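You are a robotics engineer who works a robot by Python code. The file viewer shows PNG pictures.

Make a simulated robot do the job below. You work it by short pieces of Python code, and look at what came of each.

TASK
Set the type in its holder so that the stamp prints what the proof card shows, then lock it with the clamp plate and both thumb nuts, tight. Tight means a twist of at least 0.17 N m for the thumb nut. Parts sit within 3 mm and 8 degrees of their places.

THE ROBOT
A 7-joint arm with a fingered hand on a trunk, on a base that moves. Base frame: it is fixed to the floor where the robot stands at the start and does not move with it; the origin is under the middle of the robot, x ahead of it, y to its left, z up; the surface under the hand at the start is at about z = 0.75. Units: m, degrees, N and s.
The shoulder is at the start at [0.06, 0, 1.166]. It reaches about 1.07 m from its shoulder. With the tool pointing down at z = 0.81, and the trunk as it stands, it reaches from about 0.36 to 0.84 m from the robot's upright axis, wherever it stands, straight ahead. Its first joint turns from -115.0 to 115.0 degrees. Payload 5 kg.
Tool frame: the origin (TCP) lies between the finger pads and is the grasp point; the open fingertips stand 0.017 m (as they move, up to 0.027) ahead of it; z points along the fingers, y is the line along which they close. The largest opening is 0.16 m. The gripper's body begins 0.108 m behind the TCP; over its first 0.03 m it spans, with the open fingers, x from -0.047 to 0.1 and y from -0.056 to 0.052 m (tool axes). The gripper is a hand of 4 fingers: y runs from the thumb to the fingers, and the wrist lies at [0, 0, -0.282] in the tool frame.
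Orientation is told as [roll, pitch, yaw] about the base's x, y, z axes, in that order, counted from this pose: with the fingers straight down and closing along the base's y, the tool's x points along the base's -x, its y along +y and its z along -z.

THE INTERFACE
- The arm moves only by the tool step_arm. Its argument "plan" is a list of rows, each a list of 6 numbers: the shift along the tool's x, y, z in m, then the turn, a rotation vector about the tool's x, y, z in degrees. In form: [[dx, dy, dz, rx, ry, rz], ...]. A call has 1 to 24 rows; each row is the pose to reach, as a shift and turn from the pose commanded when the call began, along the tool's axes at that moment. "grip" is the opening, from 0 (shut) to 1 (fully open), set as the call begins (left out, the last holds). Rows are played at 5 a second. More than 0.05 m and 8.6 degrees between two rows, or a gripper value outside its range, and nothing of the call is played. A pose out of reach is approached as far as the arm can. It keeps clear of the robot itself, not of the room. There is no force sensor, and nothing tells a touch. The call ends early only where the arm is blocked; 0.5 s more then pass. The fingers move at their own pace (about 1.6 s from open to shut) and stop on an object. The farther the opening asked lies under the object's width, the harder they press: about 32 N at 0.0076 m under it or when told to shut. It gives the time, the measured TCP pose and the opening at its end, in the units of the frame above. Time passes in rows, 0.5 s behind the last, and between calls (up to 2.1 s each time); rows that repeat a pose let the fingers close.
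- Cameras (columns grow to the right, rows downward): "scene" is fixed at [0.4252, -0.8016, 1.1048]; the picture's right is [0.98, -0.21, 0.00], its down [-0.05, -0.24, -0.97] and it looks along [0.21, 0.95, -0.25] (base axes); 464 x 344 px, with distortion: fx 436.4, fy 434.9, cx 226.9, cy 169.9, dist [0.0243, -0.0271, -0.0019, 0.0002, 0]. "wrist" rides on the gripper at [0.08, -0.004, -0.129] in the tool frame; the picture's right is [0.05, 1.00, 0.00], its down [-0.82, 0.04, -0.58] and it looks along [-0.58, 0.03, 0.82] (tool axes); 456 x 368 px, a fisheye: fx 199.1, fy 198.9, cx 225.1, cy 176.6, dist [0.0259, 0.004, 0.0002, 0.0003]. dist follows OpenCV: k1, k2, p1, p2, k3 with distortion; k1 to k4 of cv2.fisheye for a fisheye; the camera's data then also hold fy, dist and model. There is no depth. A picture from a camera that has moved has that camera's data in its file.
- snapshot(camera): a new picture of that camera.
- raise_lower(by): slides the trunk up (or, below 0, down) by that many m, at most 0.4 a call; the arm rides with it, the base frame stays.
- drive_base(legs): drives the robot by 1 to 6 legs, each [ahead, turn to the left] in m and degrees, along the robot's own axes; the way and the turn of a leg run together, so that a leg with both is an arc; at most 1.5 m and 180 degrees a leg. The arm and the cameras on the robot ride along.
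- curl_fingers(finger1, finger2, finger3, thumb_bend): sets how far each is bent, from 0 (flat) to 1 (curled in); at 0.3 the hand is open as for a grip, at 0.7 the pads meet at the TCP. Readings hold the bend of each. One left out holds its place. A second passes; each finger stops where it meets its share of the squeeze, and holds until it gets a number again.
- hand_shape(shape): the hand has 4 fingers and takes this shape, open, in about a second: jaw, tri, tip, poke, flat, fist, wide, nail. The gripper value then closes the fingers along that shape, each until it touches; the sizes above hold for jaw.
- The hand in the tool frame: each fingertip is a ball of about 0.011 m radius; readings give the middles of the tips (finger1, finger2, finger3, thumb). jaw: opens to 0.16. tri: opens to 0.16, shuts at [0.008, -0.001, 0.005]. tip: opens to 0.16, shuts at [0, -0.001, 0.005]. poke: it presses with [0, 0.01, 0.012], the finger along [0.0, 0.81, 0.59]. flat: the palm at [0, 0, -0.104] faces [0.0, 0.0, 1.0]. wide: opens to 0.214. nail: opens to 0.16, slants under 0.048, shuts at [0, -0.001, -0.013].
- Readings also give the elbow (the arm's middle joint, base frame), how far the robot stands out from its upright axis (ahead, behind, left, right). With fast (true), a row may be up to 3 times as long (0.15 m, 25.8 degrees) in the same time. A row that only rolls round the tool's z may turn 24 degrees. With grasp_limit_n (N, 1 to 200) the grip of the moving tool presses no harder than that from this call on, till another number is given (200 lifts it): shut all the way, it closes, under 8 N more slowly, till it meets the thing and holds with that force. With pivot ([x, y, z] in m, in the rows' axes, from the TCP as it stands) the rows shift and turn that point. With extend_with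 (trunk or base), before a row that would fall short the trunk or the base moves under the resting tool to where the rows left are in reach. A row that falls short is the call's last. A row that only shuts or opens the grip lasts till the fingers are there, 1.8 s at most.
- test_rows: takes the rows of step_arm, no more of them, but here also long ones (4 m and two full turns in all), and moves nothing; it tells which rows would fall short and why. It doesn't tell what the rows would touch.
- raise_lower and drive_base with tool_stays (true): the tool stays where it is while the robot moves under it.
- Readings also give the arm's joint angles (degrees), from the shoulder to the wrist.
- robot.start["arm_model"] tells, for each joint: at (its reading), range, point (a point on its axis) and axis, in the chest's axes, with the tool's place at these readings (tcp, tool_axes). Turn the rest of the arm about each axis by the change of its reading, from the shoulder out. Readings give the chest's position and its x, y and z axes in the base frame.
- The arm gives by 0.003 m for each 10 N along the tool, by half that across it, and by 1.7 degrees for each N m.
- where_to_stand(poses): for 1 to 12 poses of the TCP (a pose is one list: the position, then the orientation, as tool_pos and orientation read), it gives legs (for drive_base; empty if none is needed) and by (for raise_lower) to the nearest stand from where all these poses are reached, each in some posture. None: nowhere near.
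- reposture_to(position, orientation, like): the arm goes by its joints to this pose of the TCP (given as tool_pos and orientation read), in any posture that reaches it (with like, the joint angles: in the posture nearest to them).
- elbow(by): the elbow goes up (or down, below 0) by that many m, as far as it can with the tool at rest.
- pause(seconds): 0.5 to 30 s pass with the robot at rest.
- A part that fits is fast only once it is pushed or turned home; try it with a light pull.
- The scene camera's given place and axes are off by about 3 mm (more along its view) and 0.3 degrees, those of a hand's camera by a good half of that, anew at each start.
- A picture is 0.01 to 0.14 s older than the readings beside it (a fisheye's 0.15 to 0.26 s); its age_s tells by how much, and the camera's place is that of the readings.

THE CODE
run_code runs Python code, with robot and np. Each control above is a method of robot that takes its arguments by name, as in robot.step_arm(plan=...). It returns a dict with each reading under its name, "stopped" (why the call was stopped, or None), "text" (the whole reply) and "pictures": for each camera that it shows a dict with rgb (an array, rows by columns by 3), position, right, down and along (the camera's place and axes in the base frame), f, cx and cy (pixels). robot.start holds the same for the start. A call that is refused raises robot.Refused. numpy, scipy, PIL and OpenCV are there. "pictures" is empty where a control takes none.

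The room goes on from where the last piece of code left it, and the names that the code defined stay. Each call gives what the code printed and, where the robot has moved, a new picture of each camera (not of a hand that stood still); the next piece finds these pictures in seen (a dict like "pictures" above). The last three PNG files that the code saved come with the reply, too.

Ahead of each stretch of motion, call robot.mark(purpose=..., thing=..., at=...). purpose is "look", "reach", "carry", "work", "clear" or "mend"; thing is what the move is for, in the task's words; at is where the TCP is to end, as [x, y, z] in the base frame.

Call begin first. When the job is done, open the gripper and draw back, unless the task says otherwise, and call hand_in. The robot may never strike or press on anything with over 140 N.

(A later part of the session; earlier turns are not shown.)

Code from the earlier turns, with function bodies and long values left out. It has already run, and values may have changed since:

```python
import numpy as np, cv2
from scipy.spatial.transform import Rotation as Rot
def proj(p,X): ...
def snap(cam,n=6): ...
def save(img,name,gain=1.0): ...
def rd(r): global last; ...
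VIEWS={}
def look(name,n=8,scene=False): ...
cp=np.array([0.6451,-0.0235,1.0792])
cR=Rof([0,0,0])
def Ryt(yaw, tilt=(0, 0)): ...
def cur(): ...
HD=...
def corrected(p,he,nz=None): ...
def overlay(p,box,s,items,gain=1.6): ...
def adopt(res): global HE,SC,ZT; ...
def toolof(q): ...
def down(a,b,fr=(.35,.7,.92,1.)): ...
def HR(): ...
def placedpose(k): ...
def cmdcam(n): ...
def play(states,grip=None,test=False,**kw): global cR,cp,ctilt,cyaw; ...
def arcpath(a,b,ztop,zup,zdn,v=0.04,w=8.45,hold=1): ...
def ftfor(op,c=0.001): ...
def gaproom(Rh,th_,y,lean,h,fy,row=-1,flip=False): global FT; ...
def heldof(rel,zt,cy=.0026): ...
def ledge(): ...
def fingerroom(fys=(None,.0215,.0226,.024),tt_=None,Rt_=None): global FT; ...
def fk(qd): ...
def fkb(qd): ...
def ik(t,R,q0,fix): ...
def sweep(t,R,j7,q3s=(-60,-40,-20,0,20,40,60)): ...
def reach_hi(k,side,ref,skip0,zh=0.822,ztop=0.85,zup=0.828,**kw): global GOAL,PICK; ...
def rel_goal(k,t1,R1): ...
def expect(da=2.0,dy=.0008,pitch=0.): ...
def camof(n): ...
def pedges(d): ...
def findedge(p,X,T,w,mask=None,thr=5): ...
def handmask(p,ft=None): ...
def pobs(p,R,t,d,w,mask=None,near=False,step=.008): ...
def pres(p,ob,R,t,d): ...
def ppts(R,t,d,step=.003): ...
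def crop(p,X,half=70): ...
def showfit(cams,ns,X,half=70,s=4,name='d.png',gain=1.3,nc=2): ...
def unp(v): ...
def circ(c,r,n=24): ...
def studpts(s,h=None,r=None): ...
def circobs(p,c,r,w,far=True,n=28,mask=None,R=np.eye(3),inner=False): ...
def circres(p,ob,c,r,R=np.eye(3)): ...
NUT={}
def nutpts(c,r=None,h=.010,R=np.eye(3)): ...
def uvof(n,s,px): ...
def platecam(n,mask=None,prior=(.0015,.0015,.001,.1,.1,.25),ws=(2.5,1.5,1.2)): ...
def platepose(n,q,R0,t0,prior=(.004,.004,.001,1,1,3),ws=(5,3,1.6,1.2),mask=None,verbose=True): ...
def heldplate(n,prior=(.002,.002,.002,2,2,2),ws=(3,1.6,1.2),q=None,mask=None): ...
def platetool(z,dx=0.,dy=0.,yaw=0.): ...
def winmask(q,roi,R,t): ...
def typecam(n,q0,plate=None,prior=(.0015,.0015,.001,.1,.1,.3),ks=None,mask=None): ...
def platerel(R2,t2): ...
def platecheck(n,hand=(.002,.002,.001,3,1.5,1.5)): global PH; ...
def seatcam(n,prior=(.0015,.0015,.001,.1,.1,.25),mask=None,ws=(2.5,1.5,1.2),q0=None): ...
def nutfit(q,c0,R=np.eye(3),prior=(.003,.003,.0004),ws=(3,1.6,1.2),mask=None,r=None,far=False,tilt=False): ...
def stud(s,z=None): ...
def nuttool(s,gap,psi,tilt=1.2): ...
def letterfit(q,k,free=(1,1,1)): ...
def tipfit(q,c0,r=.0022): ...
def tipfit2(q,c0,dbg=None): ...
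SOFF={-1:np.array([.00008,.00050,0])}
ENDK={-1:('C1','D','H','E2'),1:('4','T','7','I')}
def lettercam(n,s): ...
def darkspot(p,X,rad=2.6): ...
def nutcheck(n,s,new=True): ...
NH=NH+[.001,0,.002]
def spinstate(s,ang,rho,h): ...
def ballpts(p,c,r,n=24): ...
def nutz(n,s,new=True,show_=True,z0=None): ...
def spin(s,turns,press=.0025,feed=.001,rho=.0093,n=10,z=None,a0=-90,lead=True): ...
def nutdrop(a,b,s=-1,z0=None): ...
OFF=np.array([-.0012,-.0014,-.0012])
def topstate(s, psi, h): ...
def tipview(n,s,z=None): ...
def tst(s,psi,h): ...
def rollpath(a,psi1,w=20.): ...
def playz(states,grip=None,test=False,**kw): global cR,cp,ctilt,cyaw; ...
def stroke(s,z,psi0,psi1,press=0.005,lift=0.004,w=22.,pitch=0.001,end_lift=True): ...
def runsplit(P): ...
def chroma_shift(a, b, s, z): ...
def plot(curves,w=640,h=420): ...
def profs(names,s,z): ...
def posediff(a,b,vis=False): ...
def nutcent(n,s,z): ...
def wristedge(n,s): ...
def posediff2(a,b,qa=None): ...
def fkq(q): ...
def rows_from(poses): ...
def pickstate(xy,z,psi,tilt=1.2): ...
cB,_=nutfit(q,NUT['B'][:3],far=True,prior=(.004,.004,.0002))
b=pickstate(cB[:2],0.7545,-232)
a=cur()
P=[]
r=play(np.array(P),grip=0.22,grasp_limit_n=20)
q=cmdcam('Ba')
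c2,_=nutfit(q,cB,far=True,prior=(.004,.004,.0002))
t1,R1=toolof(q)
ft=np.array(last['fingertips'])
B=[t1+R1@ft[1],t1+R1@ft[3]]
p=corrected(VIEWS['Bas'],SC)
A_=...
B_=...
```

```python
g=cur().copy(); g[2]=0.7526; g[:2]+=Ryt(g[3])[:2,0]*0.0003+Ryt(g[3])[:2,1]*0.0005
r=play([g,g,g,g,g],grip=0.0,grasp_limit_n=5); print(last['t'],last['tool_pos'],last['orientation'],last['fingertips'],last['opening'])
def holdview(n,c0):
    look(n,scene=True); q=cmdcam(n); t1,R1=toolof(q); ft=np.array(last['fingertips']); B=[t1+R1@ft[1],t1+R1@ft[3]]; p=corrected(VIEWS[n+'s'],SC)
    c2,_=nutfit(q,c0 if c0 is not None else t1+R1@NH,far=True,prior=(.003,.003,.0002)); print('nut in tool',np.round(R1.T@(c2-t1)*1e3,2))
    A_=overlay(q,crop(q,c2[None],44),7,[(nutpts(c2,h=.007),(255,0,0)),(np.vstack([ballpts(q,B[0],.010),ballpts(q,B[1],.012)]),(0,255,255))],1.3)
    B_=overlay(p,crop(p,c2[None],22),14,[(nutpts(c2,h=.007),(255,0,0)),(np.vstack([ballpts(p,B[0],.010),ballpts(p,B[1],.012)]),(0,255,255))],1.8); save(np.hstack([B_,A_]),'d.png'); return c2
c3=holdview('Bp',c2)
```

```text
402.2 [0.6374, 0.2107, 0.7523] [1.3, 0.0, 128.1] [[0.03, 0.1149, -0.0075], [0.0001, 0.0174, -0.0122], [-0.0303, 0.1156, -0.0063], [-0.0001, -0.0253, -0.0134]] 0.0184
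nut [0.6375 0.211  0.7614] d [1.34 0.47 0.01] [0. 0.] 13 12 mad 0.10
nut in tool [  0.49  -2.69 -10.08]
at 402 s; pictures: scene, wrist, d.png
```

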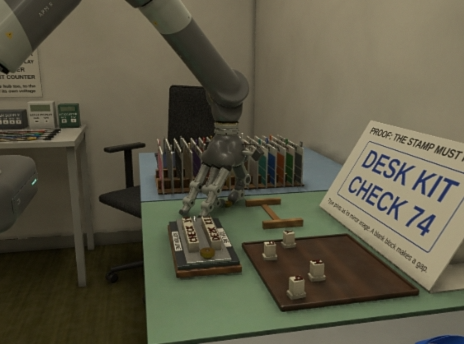

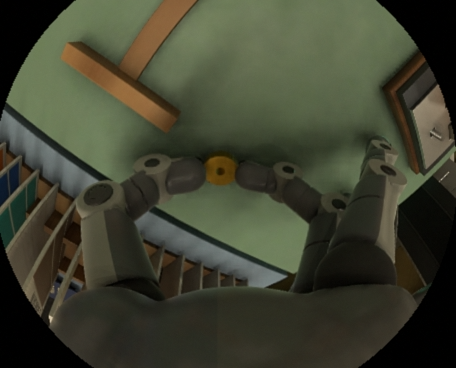

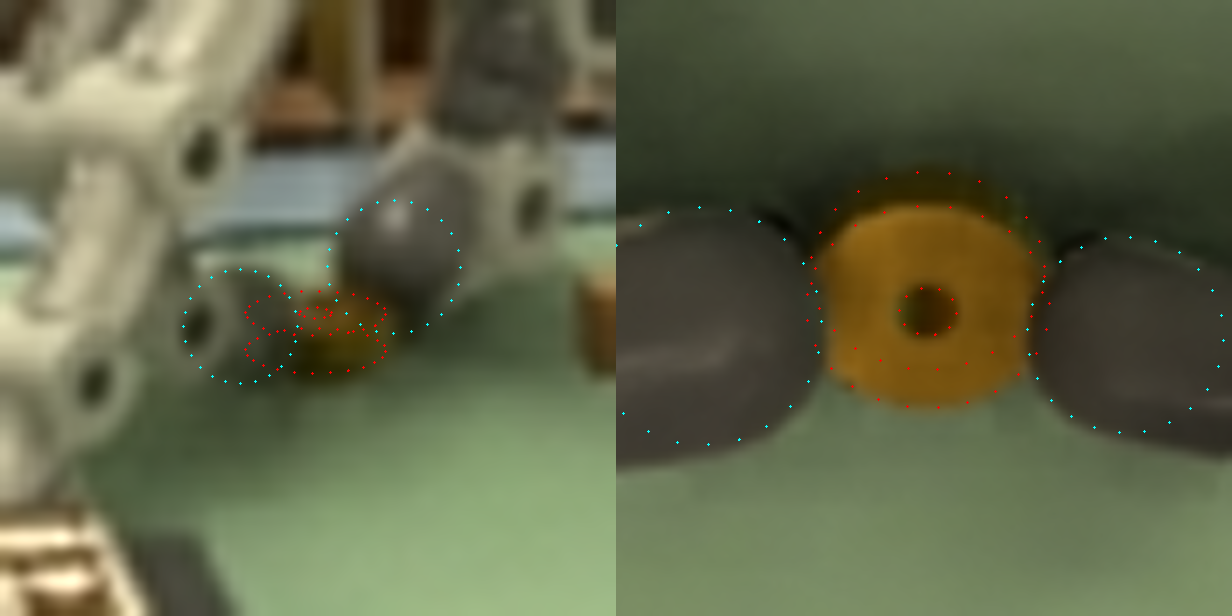

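```python
NH=np.array([0.0003,-0.0025,-0.0095]); NTH=0.0118
a=cur(); b=nuttool(1,0.019,-90); print(b)
lift=np.array([a+[0,0,dz,0,0,0] for dz in(.005,.013,.022,.034,.047)])
mid=arcpath(lift[-1],b,0.826,lift[-1][2],b[2]+0.008,v=0.03,w=8.3,hold=2)
P=np.vstack([lift,mid]); print(len(P)); print(np.round(P,3))
for s_ in P[4:]:
    R=Ryt(s_[3],s_[4:6]); print(np.round([s_[:3]+OFF+R@[x,.115,.007] for x in(-.03,.03)],3).tolist(),end=' ')
```

```text
[  0.5409156    0.06115308   0.80938756 -90.           0.          -1.2       ]
30
[[   0.636    0.211    0.758 -232.      -0.739    0.946]
 [   0.636    0.211    0.766 -232.      -0.739    0.946]
 [   0.636    0.211    0.775 -232.      -0.739    0.946]
 [   0.636    0.211    0.787 -232.      -0.739    0.946]
 [   0.636    0.211    0.8   -232.      -0.739    0.946]
 [   0.634    0.208    0.819 -229.397   -0.725    0.906]
 [   0.631    0.203    0.826 -224.111   -0.698    0.826]
 [   0.626    0.194    0.826 -216.222   -0.657    0.707]
 [   0.62     0.186    0.826 -208.333   -0.616    0.588]
 [   0.615    0.178    0.826 -200.444   -0.575    0.469]
 [   0.61     0.169    0.826 -192.556   -0.534    0.35 ]
 [   0.604    0.161    0.826 -184.667   -0.493    0.23 ]
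 [   0.599    0.153    0.826 -176.778   -0.451    0.111]
 [   0.594    0.144    0.826 -168.889   -0.41    -0.008]
 [   0.588    0.136    0.826 -161.      -0.369   -0.127]
 [   0.583    0.128    0.826 -153.111   -0.328   -0.246]
 [   0.578    0.119    0.826 -145.222   -0.287   -0.366]
 [   0.573    0.111    0.826 -137.333   -0.246   -0.485]
 [   0.567    0.103    0.826 -129.444   -0.205   -0.604]
 [   0.562    0.094    0.826 -121.556   -0.164   -0.723]
 [   0.557    0.086    0.826 -113.667   -0.123   -0.842]
 [   0.551    0.078    0.826 -105.778   -0.082   -0.962]
 [   0.546    0.069    0.826  -97.889   -0.041   -1.081]
 [   0.543    0.064    0.823  -92.603   -0.014   -1.161]
 [   0.541    0.061    0.817  -90.       0.      -1.2  ]
 [   0.541    0.061    0.815  -90.       0.      -1.2  ]
 [   0.541    0.061    0.811  -90.       0.      -1.2  ]
 [   0.541    0.061    0.809  -90.       0.      -1.2  ]
 [   0.541    0.061    0.809  -90.       0.      -1.2  ]
 [   0.541    0.061    0.809  -90.       0.      -1.2  ]]
[[0.526, 0.162, 0.794], [0.563, 0.115, 0.794]] [[0.526, 0.155, 0.813], [0.565, 0.109, 0.813]] [[0.528, 0.14, 0.82], [0.571, 0.098, 0.82]] [[0.532, 0.118, 0.82], [0.58, 0.082, 0.82]] [[0.538, 0.098, 0.82], [0.591, 0.069, 0.819]] [[0.545, 0.079, 0.819], [0.602, 0.058, 0.819]] [[0.554, 0.062, 0.819], [0.613, 0.049, 0.819]] [[0.564, 0.047, 0.819], [0.624, 0.043, 0.819]] [[0.574, 0.035, 0.819], [0.634, 0.038, 0.819]] [[0.585, 0.024, 0.819], [0.644, 0.036, 0.819]] [[0.596, 0.016, 0.819], [0.653, 0.036, 0.819]] [[0.607, 0.01, 0.819], [0.661, 0.037, 0.819]] [[0.618, 0.006, 0.819], [0.667, 0.041, 0.819]] [[0.627, 0.005, 0.819], [0.671, 0.045, 0.819]] [[0.636, 0.005, 0.819], [0.674, 0.051, 0.819]] [[0.643, 0.007, 0.819], [0.675, 0.058, 0.819]] [[0.649, 0.011, 0.819], [0.673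, 0.066, 0.82]] [[0.653, 0.016, 0.82], [0.669, 0.074, 0.82]] [[0.655, 0.023, 0.82], [0.663, 0.082, 0.82]] [[0.655, 0.027, 0.817], [0.658, 0.087, 0.817]] [[0.655, 0.03, 0.812], [0.655, 0.09, 0.812]] [[0.655, 0.03, 0.809], [0.655, 0.09, 0.809]] [[0.655, 0.03, 0.805], [0.655, 0.09, 0.805]] [[0.655, 0.03, 0.804], [0.655, 0.09, 0.804]] [[0.655, 0.03, 0.804], [0.655, 0.09, 0.804]] [[0.655, 0.03, 0.804], [0.655, 0.09, 0.804]]
at 402 s; pictures: none, as the robot has not moved
```

```python
robot.mark(purpose='carry',thing='thumb nut',at=[float(x) for x in nuttool(1,-0.003,-90)[:3]])
r=play(lift); print(last['tool_pos'],last['fingertips'],last['opening'])
c3=holdview('Bl',None)
```

```text
[0.6363, 0.2108, 0.7988] [[0.0296, 0.0998, 0.002], [0.0001, 0.0174, -0.0122], [-0.0299, 0.1009, 0.0017], [-0.0001, -0.0253, -0.0134]] 0.0171
nut [0.6374 0.211  0.8078] d [ 0.24 -0.04  0.  ] [0. 0.] 12 12 mad 0.09
nut in tool [ 0.48 -2.67 -9.51]
at 404 s; pictures: scene, wrist, d.png
```

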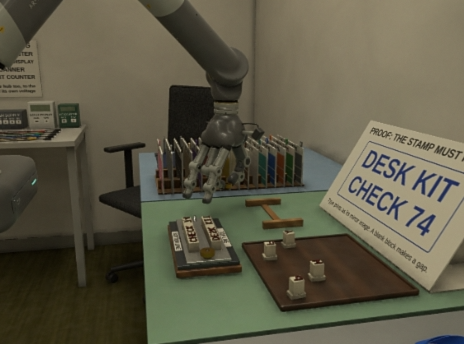

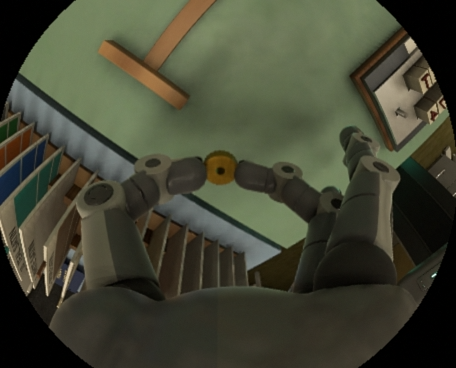

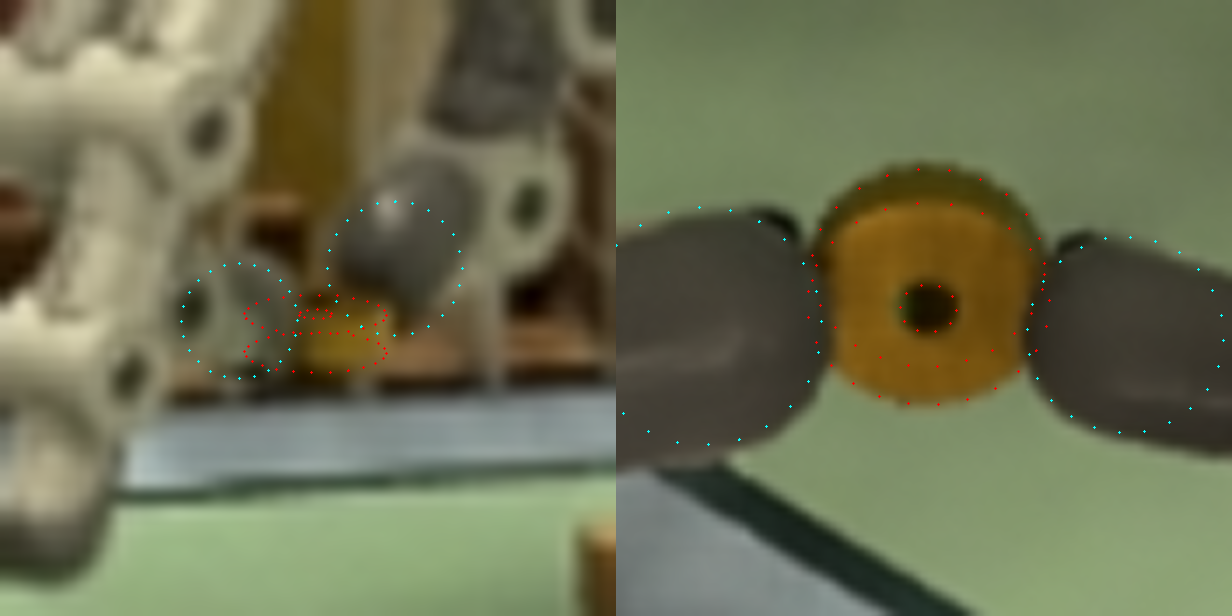

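```python
NH=np.array([0.0004,-0.0027,-0.0093]); b=nuttool(1,0.019,-90)
mid=arcpath(cur(),b,0.827,cur()[2],b[2]+0.008,v=0.03,w=8.3,hold=1); print(len(mid)); print(play(mid,test=True)['text'])
r=play(mid); print(last['tool_pos'],last['orientation'],last['fingertips'],last['opening'],last['joint angles'])
look('Bc',scene=True); q=cmdcam('Bc'); t1,R1=toolof(q)
for k in ENDK[1]: print(k,np.round(proj(q,placedpose(k)[1])),letterfit(q,k))
c2,Rn=nutfit(q,t1+R1@NH,tilt=True,prior=(.003,.003,.0002)); print('nut in tool',np.round(R1.T@(c2-t1)*1e3,2))
tp,rt=tipfit2(q,stud(1)); print('tip',np.round(HR().T@(tp-stud(1))*1e3,2),rt)
p=corrected(VIEWS['Bcs'],SC)
save(overlay(p,crop(p,stud(1)[None]+[0,0,.015],25),16,[(np.vstack([nutpts(c2,h=.007,R=Rn),studpts(1)]),(255,0,0))],1.8),'w.png')
save(overlay(q,np.array([165,115,285,225]),9,[(nutpts(c2,h=.007,R=Rn),(255,0,0)),(studpts(1),(0,255,255))],1.1),'d.png')
```

```text
24
every row is in reach
fingertips at the last pose, as now bent (base frame): [[0.641, 0.09, 0.809], [0.558, 0.06, 0.821], [0.642, 0.03, 0.809], [0.516, 0.06, 0.822]]
[0.5415, 0.0599, 0.8082] [1.1, 0.1, -90.2] [[0.0296, 0.0998, 0.002], [0.0001, 0.0174, -0.0122], [-0.0299, 0.1009, 0.0017], [-0.0001, -0.0253, -0.0134]] 0.0171 [14.5, 18.0, 25.2, 125.7, -24.2, 43.6, 8.5]
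4 [196. 184.] (array([ 0.00242301,  0.00339187, 16.1312576 ]), np.float64(13.153571167196242))
T [240. 187.] (array([0.00000702, 0.00091806, 2.17907903]), np.float64(18.90373516755008))
7 [197. 198.] (array([0.00011793, 0.00037384, 0.16868141]), np.float64(11.468865320609106))
I [238. 200.] (array([0.0003995 , 0.00097218, 2.27842963]), np.float64(10.815101542600116))
nut [0.5369 0.0601 0.8176] d [-0.09  0.09  0.01] [-2.1 -0.8] 26 12 mad 0.14
nut in tool [ 0.49 -2.79 -9.31]
Traceback (most recent call last):
  File "code192", line 9, in tipfit2
    u,r,sd=gn(lambda u:shade(M(u),img,wt,grad=('bg',),quad=())[wt.ravel()>0],u,[1e-4,1e-4,1e-4],it=6,c=15)
           ~~^^^^^^^^^^^^^^^^^^^^^^^^^^^^^^^^^^^^^^^^^^^^^^^^^^^^^^^^^^^^^^^^^^^^^^^^^^^^^^^^^^^^^^^^^^^^^
  File "code11", line 120, in gn
    r=f(x)
  File "code192", line 9, in <lambda>
    u,r,sd=gn(lambda u:shade(M(u),img,wt,grad=('bg',),quad=())[wt.ravel()>0],u,[1e-4,1e-4,1e-4],it=6,c=15)
                       ~~~~~^^^^^^^^^^^^^^^^^^^^^^^^^^^^^^^^^^
  File "code11", line 102, in shade
    A=np.stack([c.ravel() for c in cols],1).astype(np.float64); w=wt.ravel()
      ~~~~~~~~^^^^^^^^^^^^^^^^^^^^^^^^^^^^^
ValueError: need at least one array to stack
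at 409 s; pictures: scene, wrist
```

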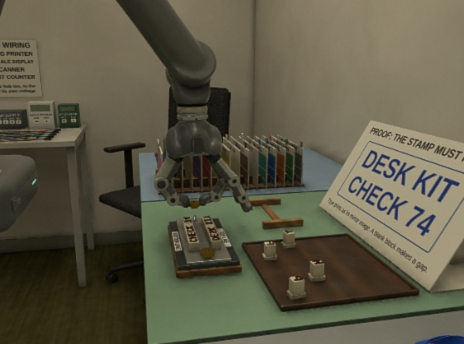

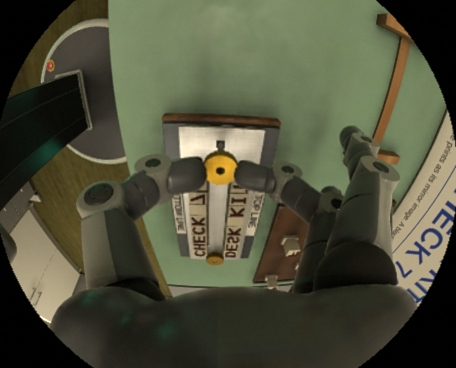

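```python
p=corrected(VIEWS['Bcs'],SC)
save(overlay(p,crop(p,stud(1)[None]+[0,0,.015],25),16,[(np.vstack([nutpts(c2,h=.007,R=Rn),studpts(1)]),(255,0,0))],1.8),'w.png')
save(overlay(q,np.array([175,120,275,225]),10,[(nutpts(c2,h=.007,R=Rn),(255,0,0)),(studpts(1),(0,255,255))],1.0),'d.png')
# earlier views of this stud with the end letters
for n,v in VIEWS.items():
    if v.get('model')=='fisheye' and 'cmd' in v:
        qq=cmdcam(n); d=np.linalg.norm(qq['position']-stud(1)); uv=proj(qq,stud(1)[None])[0]
        if d<.24 and 60<uv[0]<400 and 20<uv[1]<260: print(n,round(d,3),np.round(uv),round(v['read']['t']) if 't' in v['read'] else '',end=' | ')
```

```text
S3 0.195 [345. 142.] 18 | S4 0.195 [345. 141.] 18 | S4b 0.195 [345. 141.] 18 | S5 0.195 [345. 141.] 19 | S6 0.19 [349. 144.] 21 | S7 0.19 [349. 144.] 22 | S8 0.19 [349. 144.] 23 | K3h 0.138 [214.  37.] 66 | K3m 0.134 [218.  34.] 67 | K3i 0.128 [220.  24.] 69 | _2h 0.207 [241. 212.] 83 | _2i 0.212 [242. 226.] 85 | K1p 0.235 [112. 234.] 92 | K1h 0.141 [199.  79.] 97 | K1i 0.132 [199.  73.] 98 | K1r 0.132 [199.  73.] 100 | Ih 0.146 [201. 102.] 111 | Ii 0.139 [200.  97.] 113 | Ir 0.139 [200.  96.] 114 | Tr 0.144 [200. 120.] 146 | Hc 0.224 [338. 185.] 155 | Hm 0.224 [340. 183.] 156 | Hi 0.221 [342. 186.] 157 | Hr 0.221 [342. 186.] 158 | C2c 0.148 [249.  38.] 199 | C2m 0.146 [251.  36.] 200 | C2i 0.141 [252.  28.] 202 | C2r 0.141 [252.  28.] 204 | K2c 0.148 [248.  57.] 219 | K2m 0.146 [252.  58.] 220 | K2i 0.141 [254.  53.] 222 | K2r 0.141 [254.  53.] 223 | Bc 0.169 [220. 150.] 408 | Bm 0.15 [257.  85.] 238 | Bi 0.144 [261.  80.] 240 | Br 0.144 [261.  80.] 241 | 7c 0.159 [264. 107.] 256 | 7m 0.156 [266. 107.] 257 | 7i 0.15 [271. 103.] 259 | 7r 0.15 [271. 103.] 260 | 4c 0.16 [255. 120.] 277 | 4m 0.157 [257. 119.] 278 | 4i 0.152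 [260. 122.] 279 | 4r 0.152 [260. 122.] 280 | Pc 0.149 [229.  41.] 297 | Pm 0.14 [230.  42.] 299 | Pn 0.143 [229.  41.] 300 | Po 0.137 [230.  41.] 301 | Pr 0.132 [230.  40.] 303 | Pd 0.164 [228.  43.] 306 |
at 409 s; pictures: w.png, d.png
```

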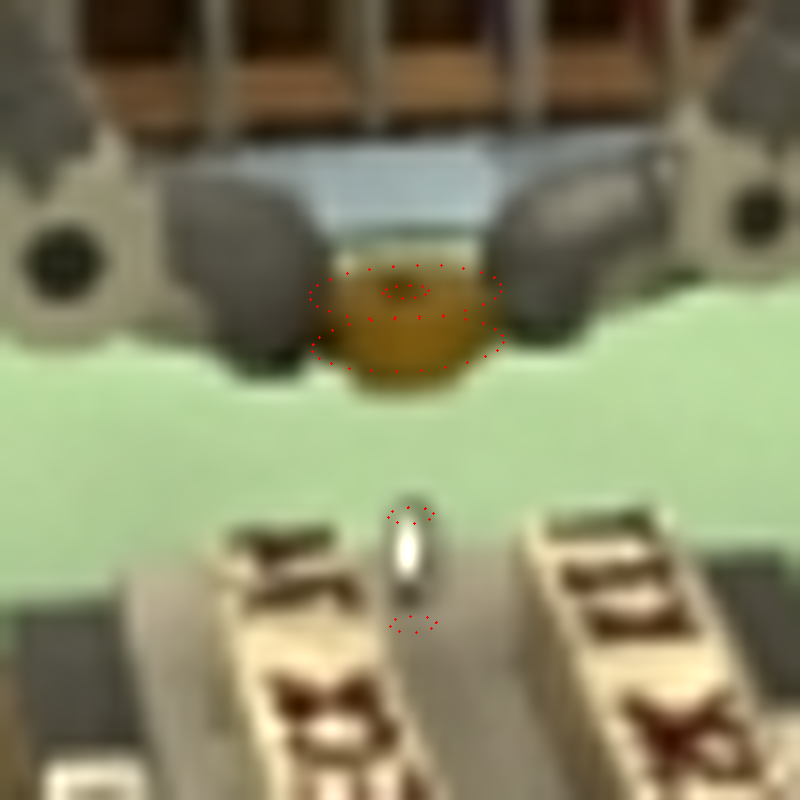

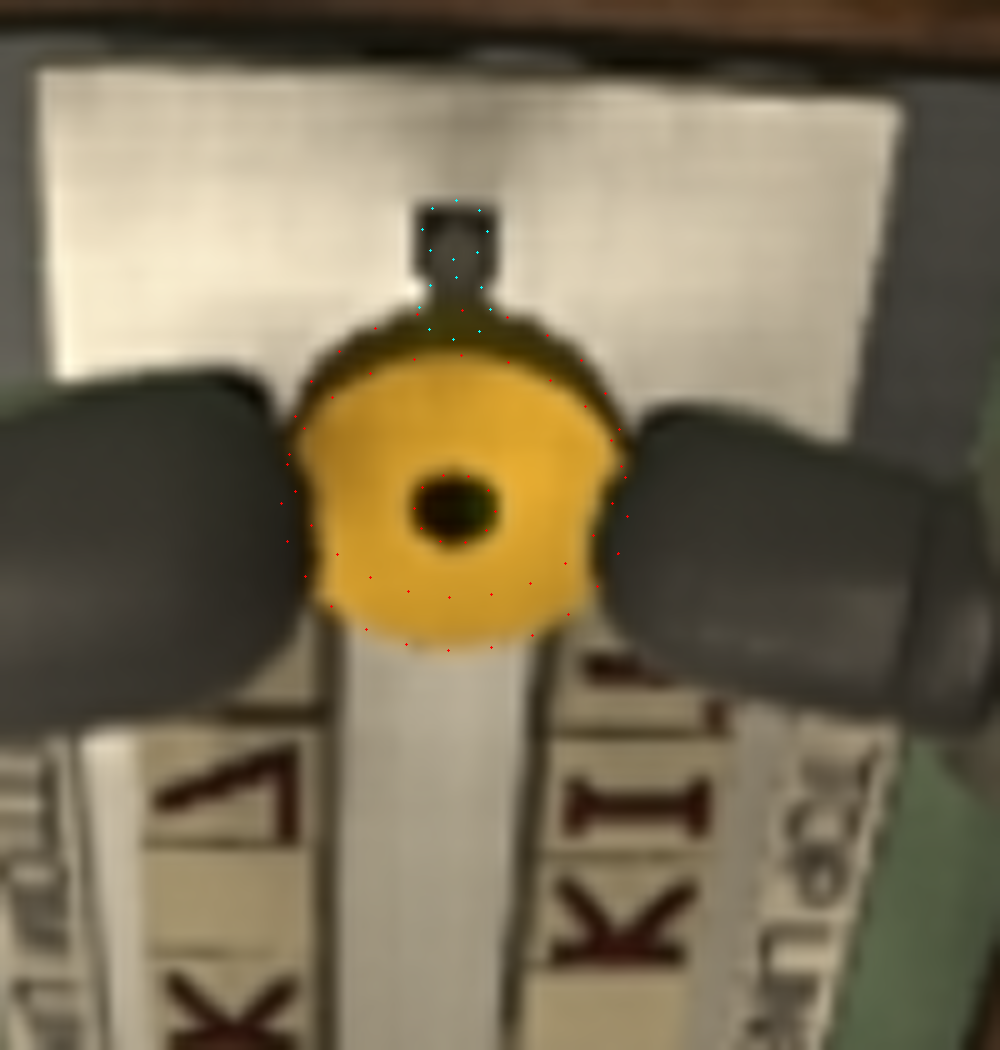

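```python
ims=[]
for n in ['7r','4c','4m','4i','4r','Pr','Pd','Ir','Tr']:
    qq=cmdcam(n); L={}
    for k in ['7','I','T','K1','4']:
        if k=='4' and n not in('Pr','Pd'): continue
        if n in('Ir','Tr') and k in('7','4'): continue
        if n=='Ir' and k=='T': continue
        try:
            z,rms=letterfit(qq,k); L[k]=(np.round(z[:2]*1e3,2),round(rms))
        except Exception as e: pass
    try: tp,rt=tipfit2(qq,stud(1)); d=np.round((HR().T@(tp-stud(1)))[:2]*1e3,2)
    except Exception as e: d=None; rt=0; tp=stud(1)
    print(n,'tip',d,round(rt*1e3,2),{k:(v[0].tolist(),v[1]) for k,v in L.items()})
    ims.append(overlay(qq,crop(qq,stud(1)[None],15),10,[(circ(tp,max(rt,.001),12),(255,0,0))],1.1)[:300,:300])
ims=[cv2.resize(i,(300,300)) for i in ims]; save(np.vstack([np.hstack(ims[:3]),np.hstack(ims[3:6]),np.hstack(ims[6:9])]),'e.png')
```

```text
7r tip [ 0.77 -0.83] 2.08 {'7': ([-2.71, -0.92], 16), 'I': ([0.29, 3.35], 14), 'T': ([-0.01, -0.32], 16), 'K1': ([-1.94, 1.14], 13)}
4c tip [ 0.61 -0.44] 1.98 {'7': ([0.66, 0.16], 19), 'I': ([2.0, -2.16], 8), 'T': ([0.72, 0.93], 14), 'K1': ([0.26, 0.7], 16)}
4m tip [0.79 0.21] 1.98 {'7': ([0.62, 0.51], 19), 'I': ([1.52, -1.5], 10), 'T': ([0.02, 0.94], 15), 'K1': ([-0.64, 0.59], 16)}
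4i tip [ 0.39 -0.66] 2.21 {'7': ([-0.03, 0.06], 12), 'I': ([-4.74, -1.43], 10), 'T': ([4.92, 0.84], 9), 'K1': ([-0.6, 0.08], 19)}
4r tip [-0.82 -0.32] 1.88 {'7': ([-1.15, 0.52], 14), 'I': ([-2.82, 1.09], 10), 'T': ([2.18, 2.01], 14), 'K1': ([-1.87, 0.7], 17)}
Pr tip [0.32 0.22] 2.2 {'7': ([-0.26, 0.3], 12), 'I': ([0.18, 0.64], 11), 'T': ([0.06, 0.48], 13), 'K1': ([-0.12, 0.56], 7), '4': ([-0.23, 0.71], 15)}
Pd tip [ 1.18 -0.07] 2.23 {'7': ([0.64, -0.04], 9), 'I': ([1.14, 0.26], 17), 'T': ([1.01, 0.11], 18), 'K1': ([0.67, 0.27], 12), '4': ([0.68, 0.37], 16)}
Ir tip [ 0.63 -0.47] 2.24 {'I': ([0.68, 0.28], 9), 'K1': ([0.35, 0.06], 7)}
Tr tip [ 0.86 -0.67] 2.06 {'I': ([0.67, 0.13], 10), 'T': ([0.63, 0.04], 10), 'K1': ([0.15, -0.13], 9)}
at 409 s; pictures: e.png
```

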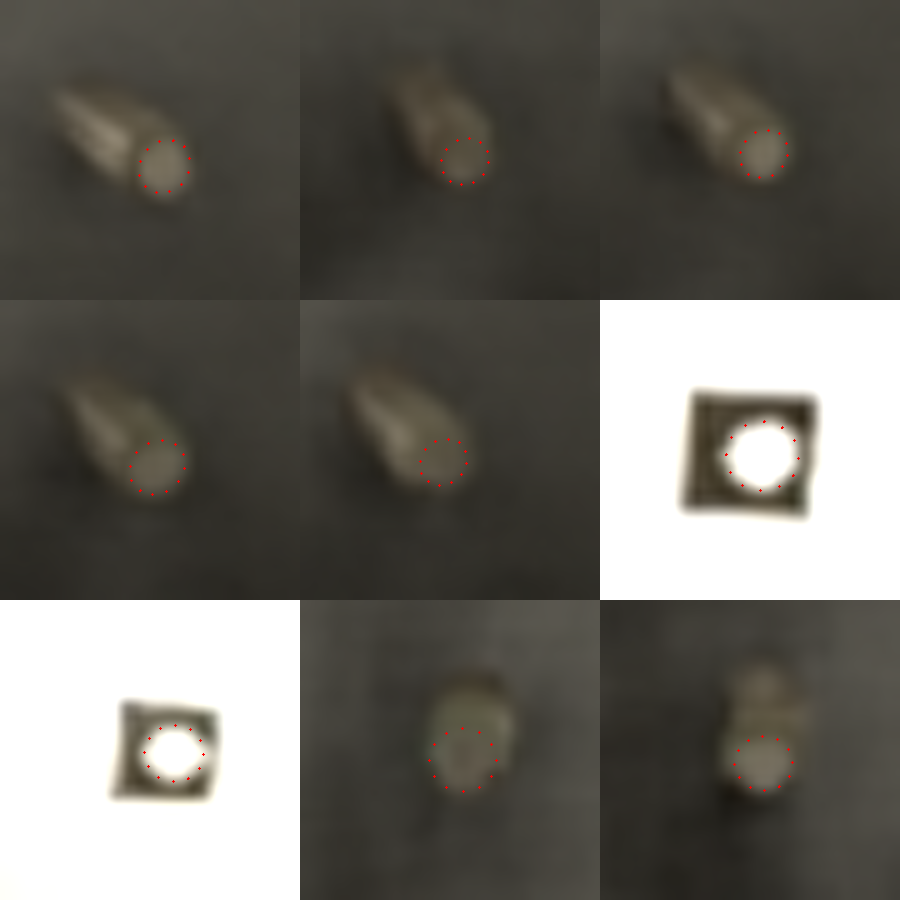

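```python
SOFF[1]=np.array([.0003,-.00035,0]); ENDK[1]=('7','I','K1','K2'); NH=np.array([0.0005,-0.0028,-0.0093])
q,t1,R1,c2,X=nutcheck('Bc',1,new=False)
tip=stud(1)+HR()@SOFF[1]; d=tip-X; a=cur(); b=a.copy(); b[:2]+=d[:2]; b[2]+=d[2]+NTH+0.002; print(np.round((b-a)[:3]*1e3,2))
P=np.vstack([down(a,b,fr=(.25,.55,.8,.95,1.)),b,b])
r=play(P); print(last['tool_pos'],last['orientation'],last['fingertips'],last['opening'])
q,t1,R1,c2,X=nutcheck('Bd',1)
```

```text
letters left {'7': [-0.13, -0.32], 'I': [0.13, 0.32], 'K1': [-0.08, 0.35], 'K2': [0.08, 0.14]}
nut [0.5367 0.0595 0.8176] d [ 0.01 -0.01  0.01] [-2.2 -0.8] 26 12 mad 0.14
tool-cmd [-1.46 -2.04 -1.2 ] nut in tool [ 0.49 -2.79 -9.31] | nut top - stud tip [-0.65 -0.21 30.81]
triangulated - stud tip [-1.31 -0.07 30.86] [array([-0.92, -0.15]), array([ 0.32, -0.04])]
[  1.31   0.05 -17.06]
[0.5425, 0.0594, 0.791] [1.2, 0.0, -90.2] [[0.0296, 0.0998, 0.002], [0.0001, 0.0174, -0.0122], [-0.0299, 0.1009, 0.0017], [-0.0001, -0.0253, -0.0134]] 0.0171
letters left {'7': [-0.27, -0.29], 'I': [0.27, 0.29], 'K1': [-0.01, 0.18], 'K2': [-0.19, 0.07]}
nut [0.5388 0.0601 0.8006] d [-0.   -0.    0.01] [-2.1 -1.1] 26 12 mad 0.14
tool-cmd [-0.65 -1.46 -1.2 ] nut in tool [ 0.5  -2.8  -9.31] | nut top - stud tip [ 1.46  0.47 13.75]
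triangulated - stud tip [ 1.34  0.14 13.22] [array([-0.19, -0.03]), array([ 0.07, -0.01])]
at 410 s; pictures: scene, wrist, w.png, d.png
```

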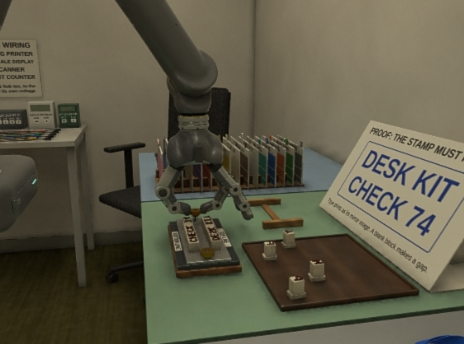

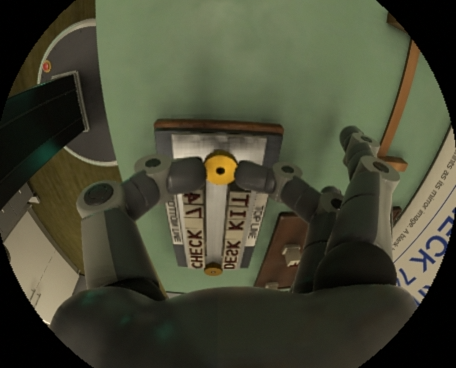

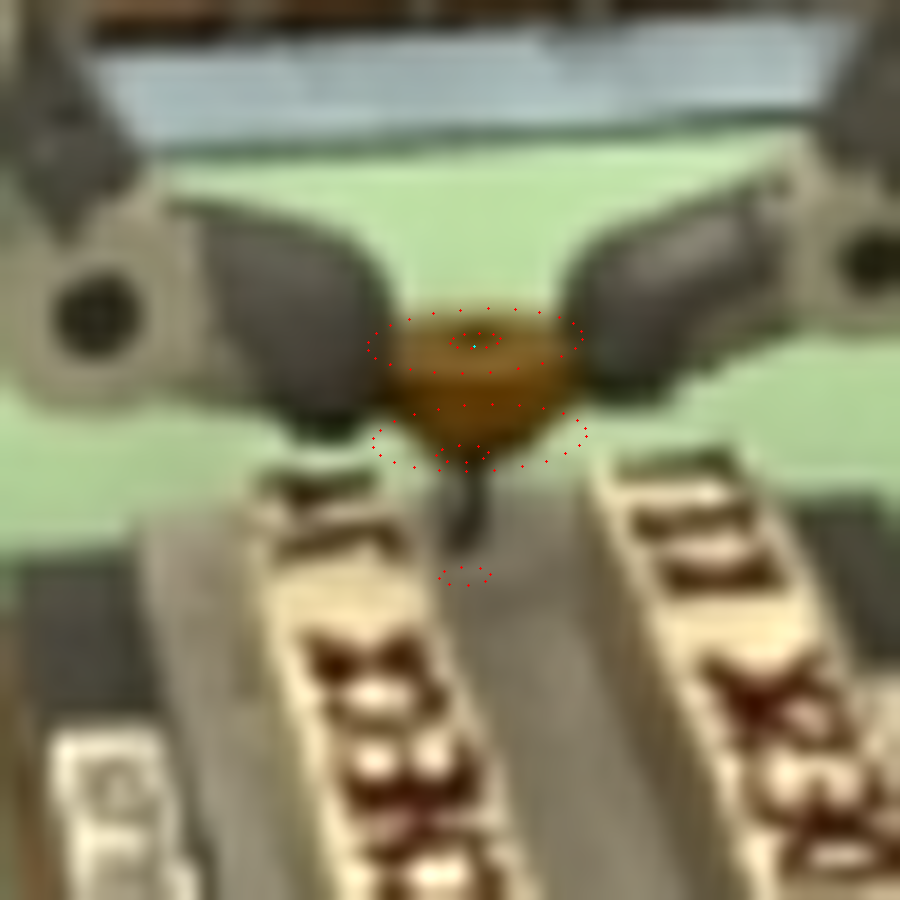

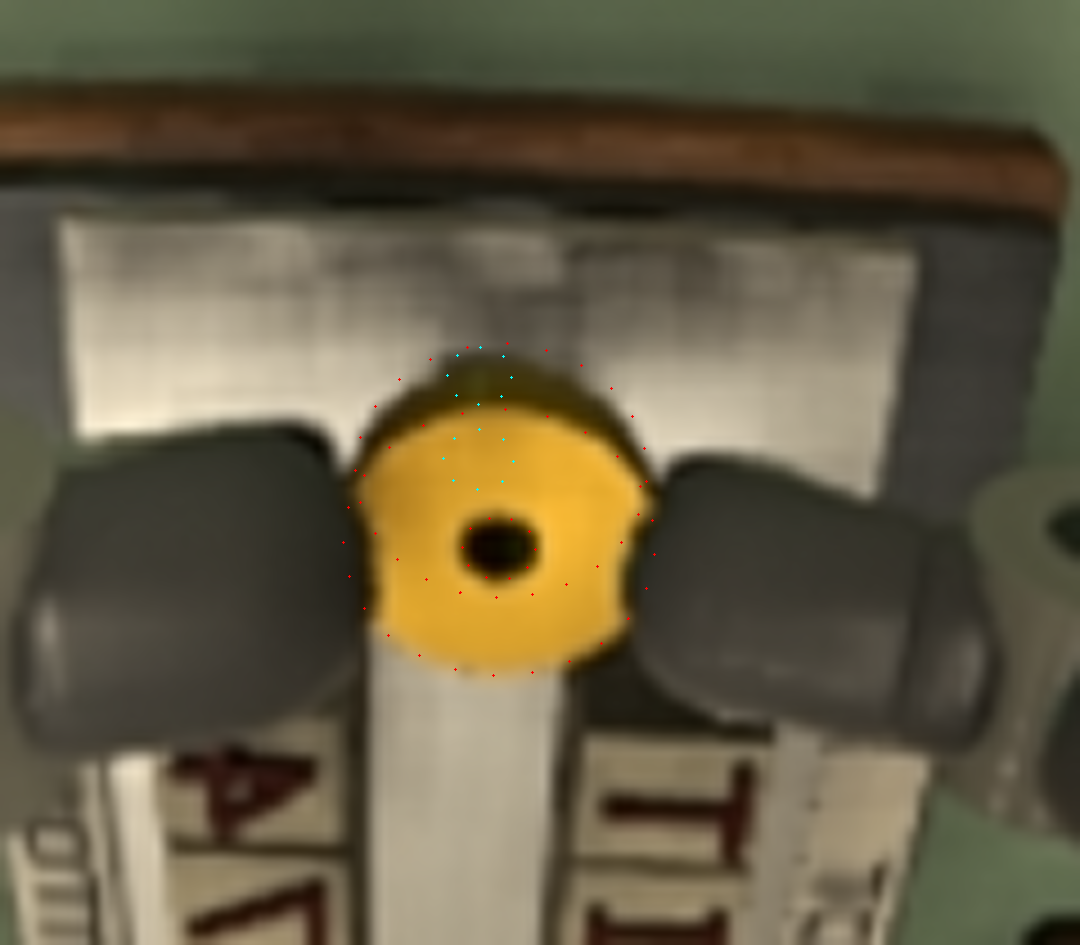

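```python
b=cur().copy(); b[0]-=0.0013; b[1]-=0.0002
r=play([b,b]); print(last['tool_pos'],last['orientation'])
q,t1,R1,c2,X=nutcheck('Be',1)
```

```text
[0.5417, 0.0599, 0.7911] [1.2, 0.0, -90.2]
letters left {'7': [-0.31, -0.3], 'I': [0.31, 0.3], 'K1': [-0.06, -0.01], 'K2': [-0.27, -0.3]}
nut [0.5378 0.0604 0.8006] d [-0.01  0.    0.01] [-2.2 -0.9] 26 12 mad 0.16
tool-cmd [-0.27 -0.99 -1.2 ] nut in tool [ 0.5  -2.81 -9.31] | nut top - stud tip [ 0.52  0.72 13.75]
triangulated - stud tip [ 0.39 -0.12 12.45] [array([-0.25, -0.04]), array([ 0.09, -0.01])]
at 411 s; pictures: scene, wrist, w.png, d.png
```

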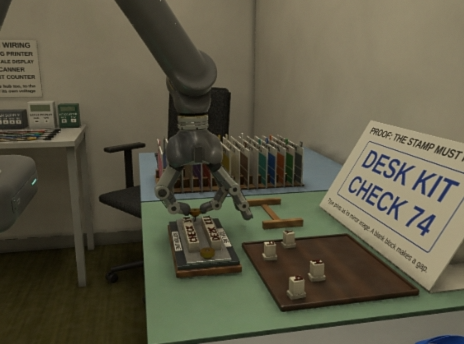

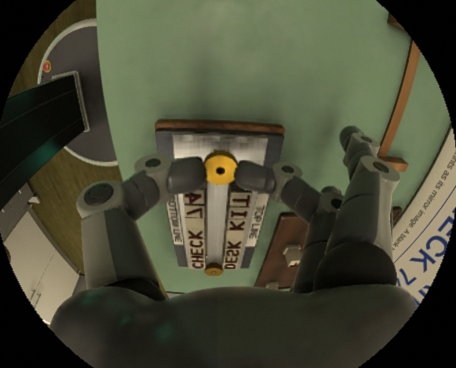

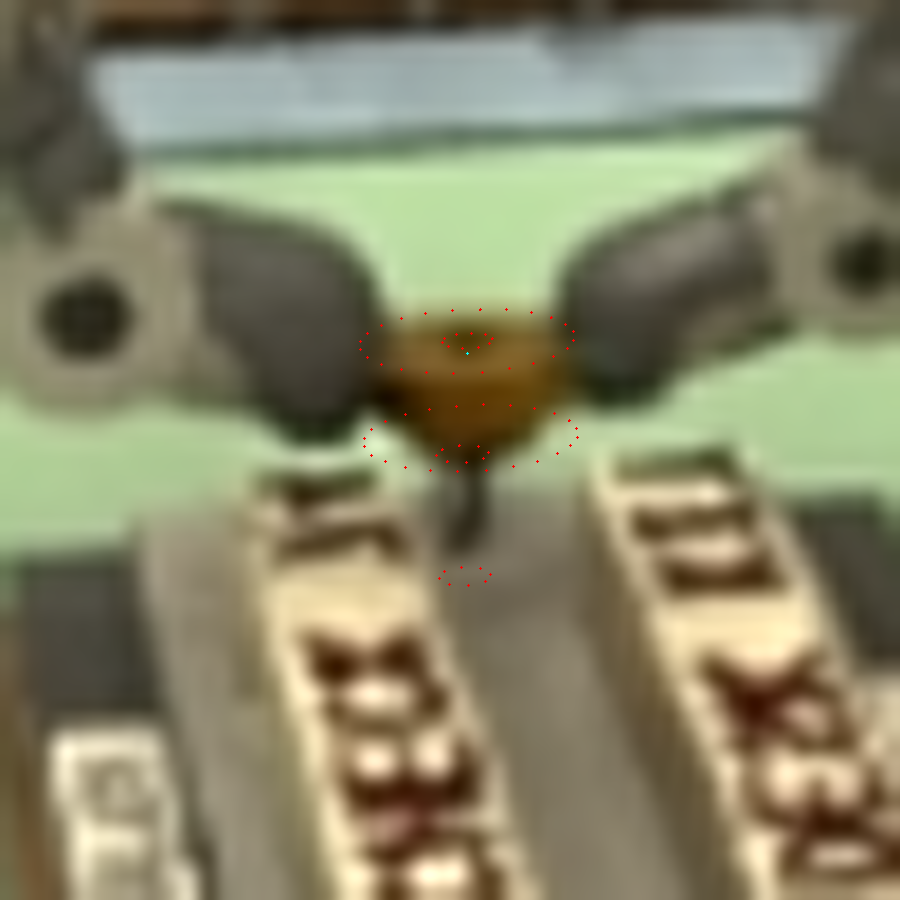

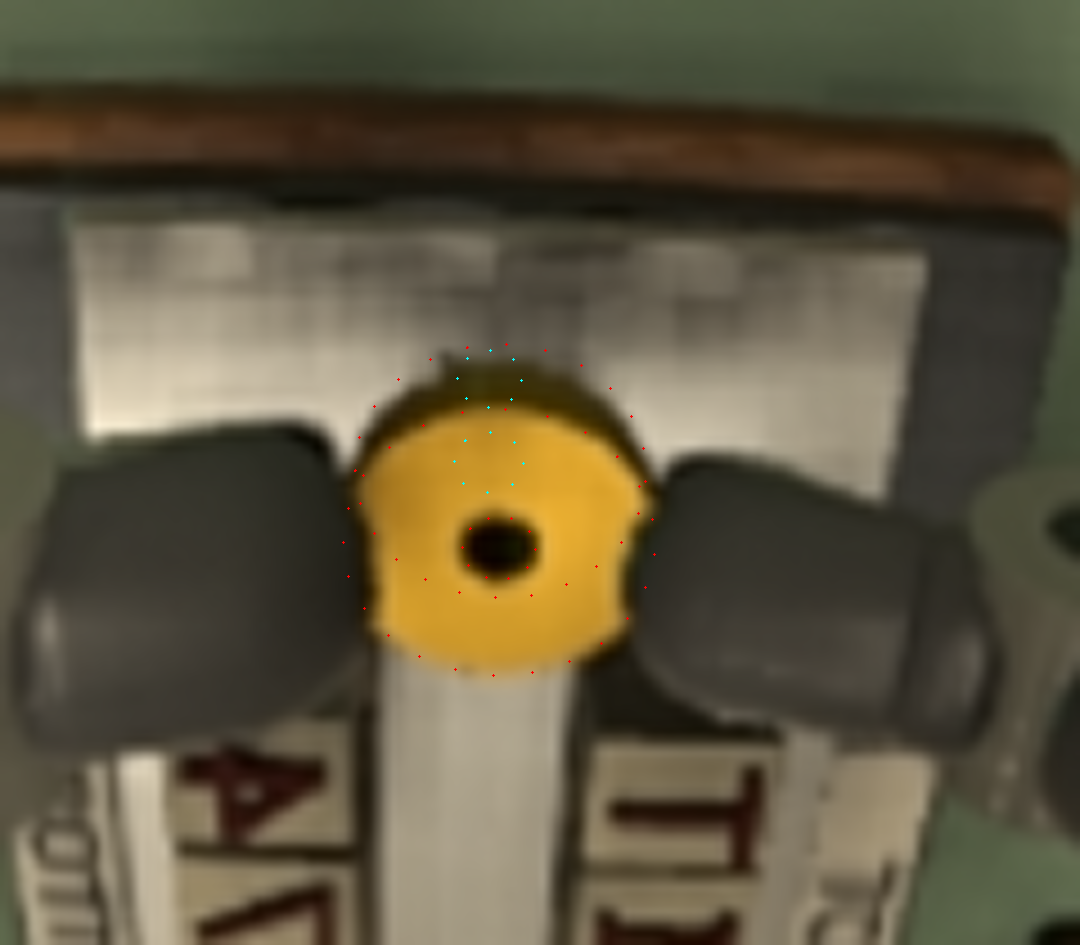

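```python
a=cur(); b=a.copy(); b[0]-=0.0003; b[1]-=0.0001; b[2]-=0.0045
r=play(np.vstack([down(a,b,fr=(.3,.65,1.)),b])); print(last['tool_pos'],last['orientation'],last['fingertips'],last['opening'])
q,t1,R1,c2,X=nutcheck('Bf',1)
```

```text
[0.5404, 0.0594, 0.7859] [1.1, 0.0, -90.2] [[0.0296, 0.0998, 0.002], [0.0001, 0.0174, -0.0122], [-0.0299, 0.1009, 0.0017], [-0.0001, -0.0253, -0.0134]] 0.0171
letters left {'7': [-0.13, -0.26], 'I': [0.13, 0.26], 'K1': [-0.06, 0.29], 'K2': [-0.05, -0.15]}
nut [0.5364 0.0605 0.7961] d [-0.03  0.02  0.02] [-3.  -0.8] 26 12 mad 0.13
tool-cmd [-1.44 -0.83 -1.2 ] nut in tool [ 0.52 -2.83 -9.32] | nut top - stud tip [-0.96  0.79  9.25]
triangulated - stud tip [-3.63 -1.44  5.34] [array([-3.77, -0.59]), array([ 1.35, -0.17])]
at 412 s; pictures: scene, wrist, w.png, d.png
```

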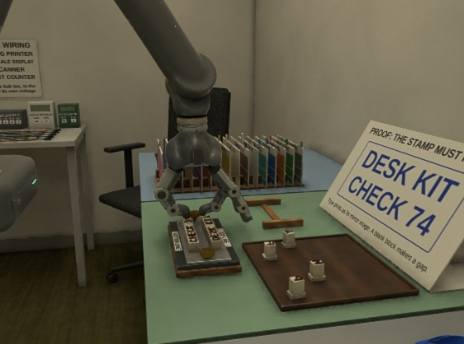

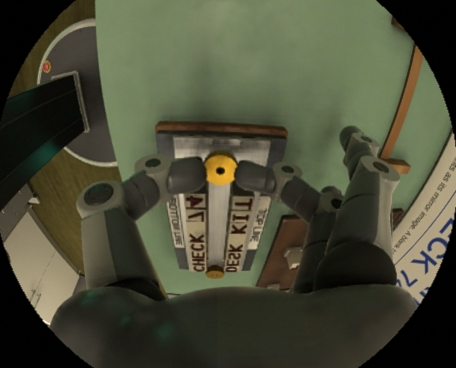

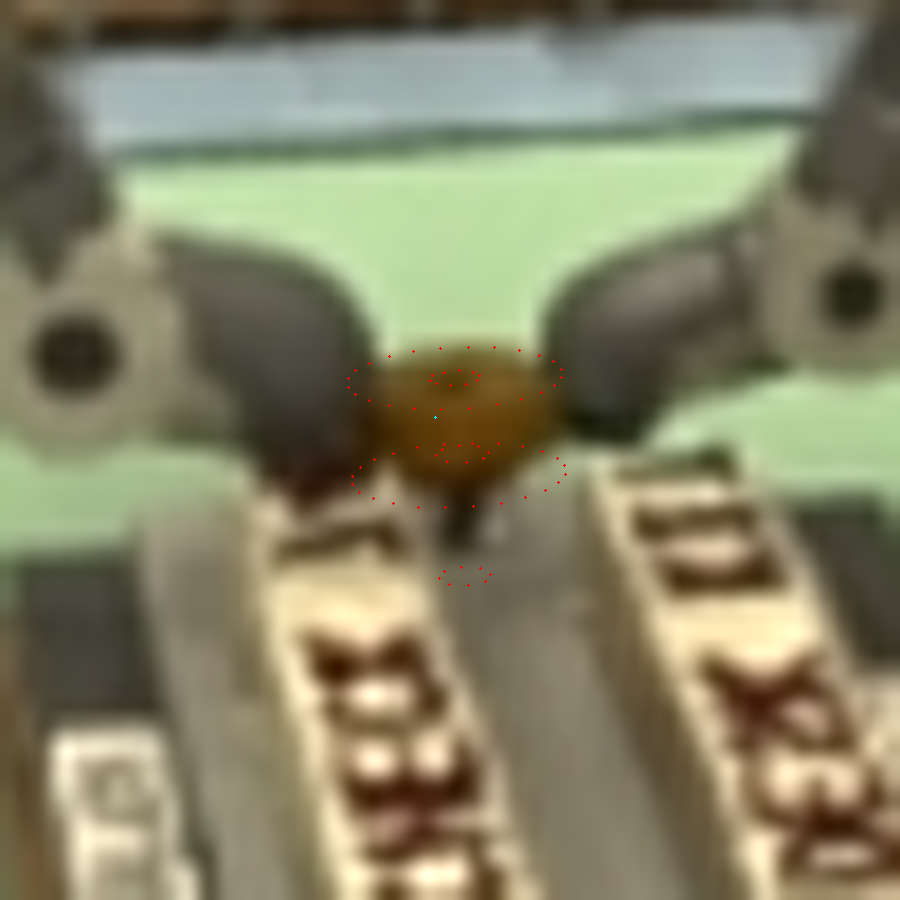

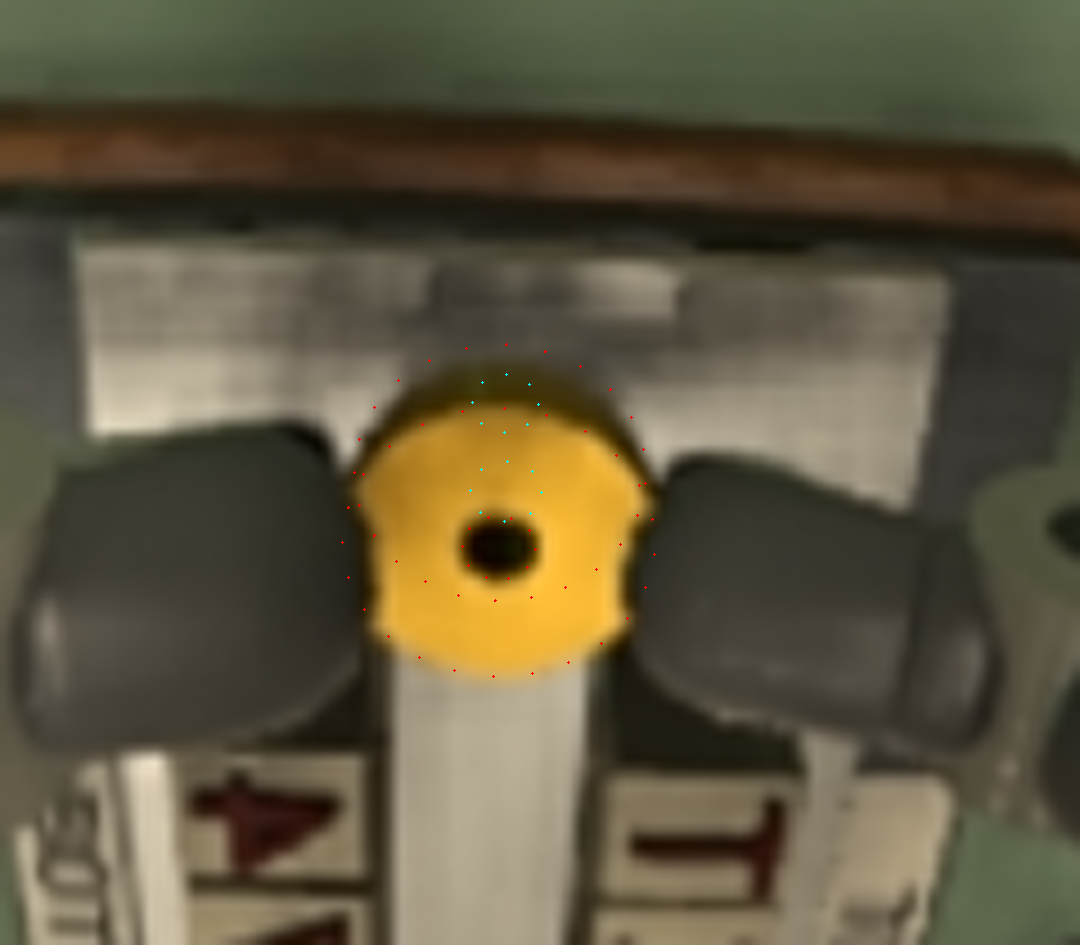

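```python
a=cur(); b=a.copy(); b[0]+=0.0005; b[1]-=0.0003; b[2]-=0.0035
r=play(np.vstack([down(a,b,fr=(.35,.7,1.)),b])); print(last['tool_pos'],last['orientation'],last['fingertips'],last['opening'])
q,t1,R1,c2,X=nutcheck('Bg',1)
```

```text
[0.5418, 0.0594, 0.7836] [1.2, 0.0, -90.2] [[0.0296, 0.0998, 0.002], [0.0001, 0.0174, -0.0122], [-0.0299, 0.1009, 0.0017], [-0.0001, -0.0253, -0.0134]] 0.0171
letters left {'7': [-0.09, -0.35], 'I': [0.09, 0.35], 'K1': [-0.09, 0.63], 'K2': [0.17, 0.3]}
nut [0.5368 0.0585 0.7926] d [-0.03 -0.01  0.01] [-2.6 -0.8] 27 12 mad 0.17
tool-cmd [-1.53 -2.53 -1.2 ] nut in tool [ 0.49 -2.83 -9.31] | nut top - stud tip [-0.52 -1.25  5.74]
triangulated - stud tip [-0.76 -3.53  2.24] [array([-0.5 , -0.08]), array([ 0.18, -0.02])]
at 412 s; pictures: scene, wrist, w.png, d.png
```

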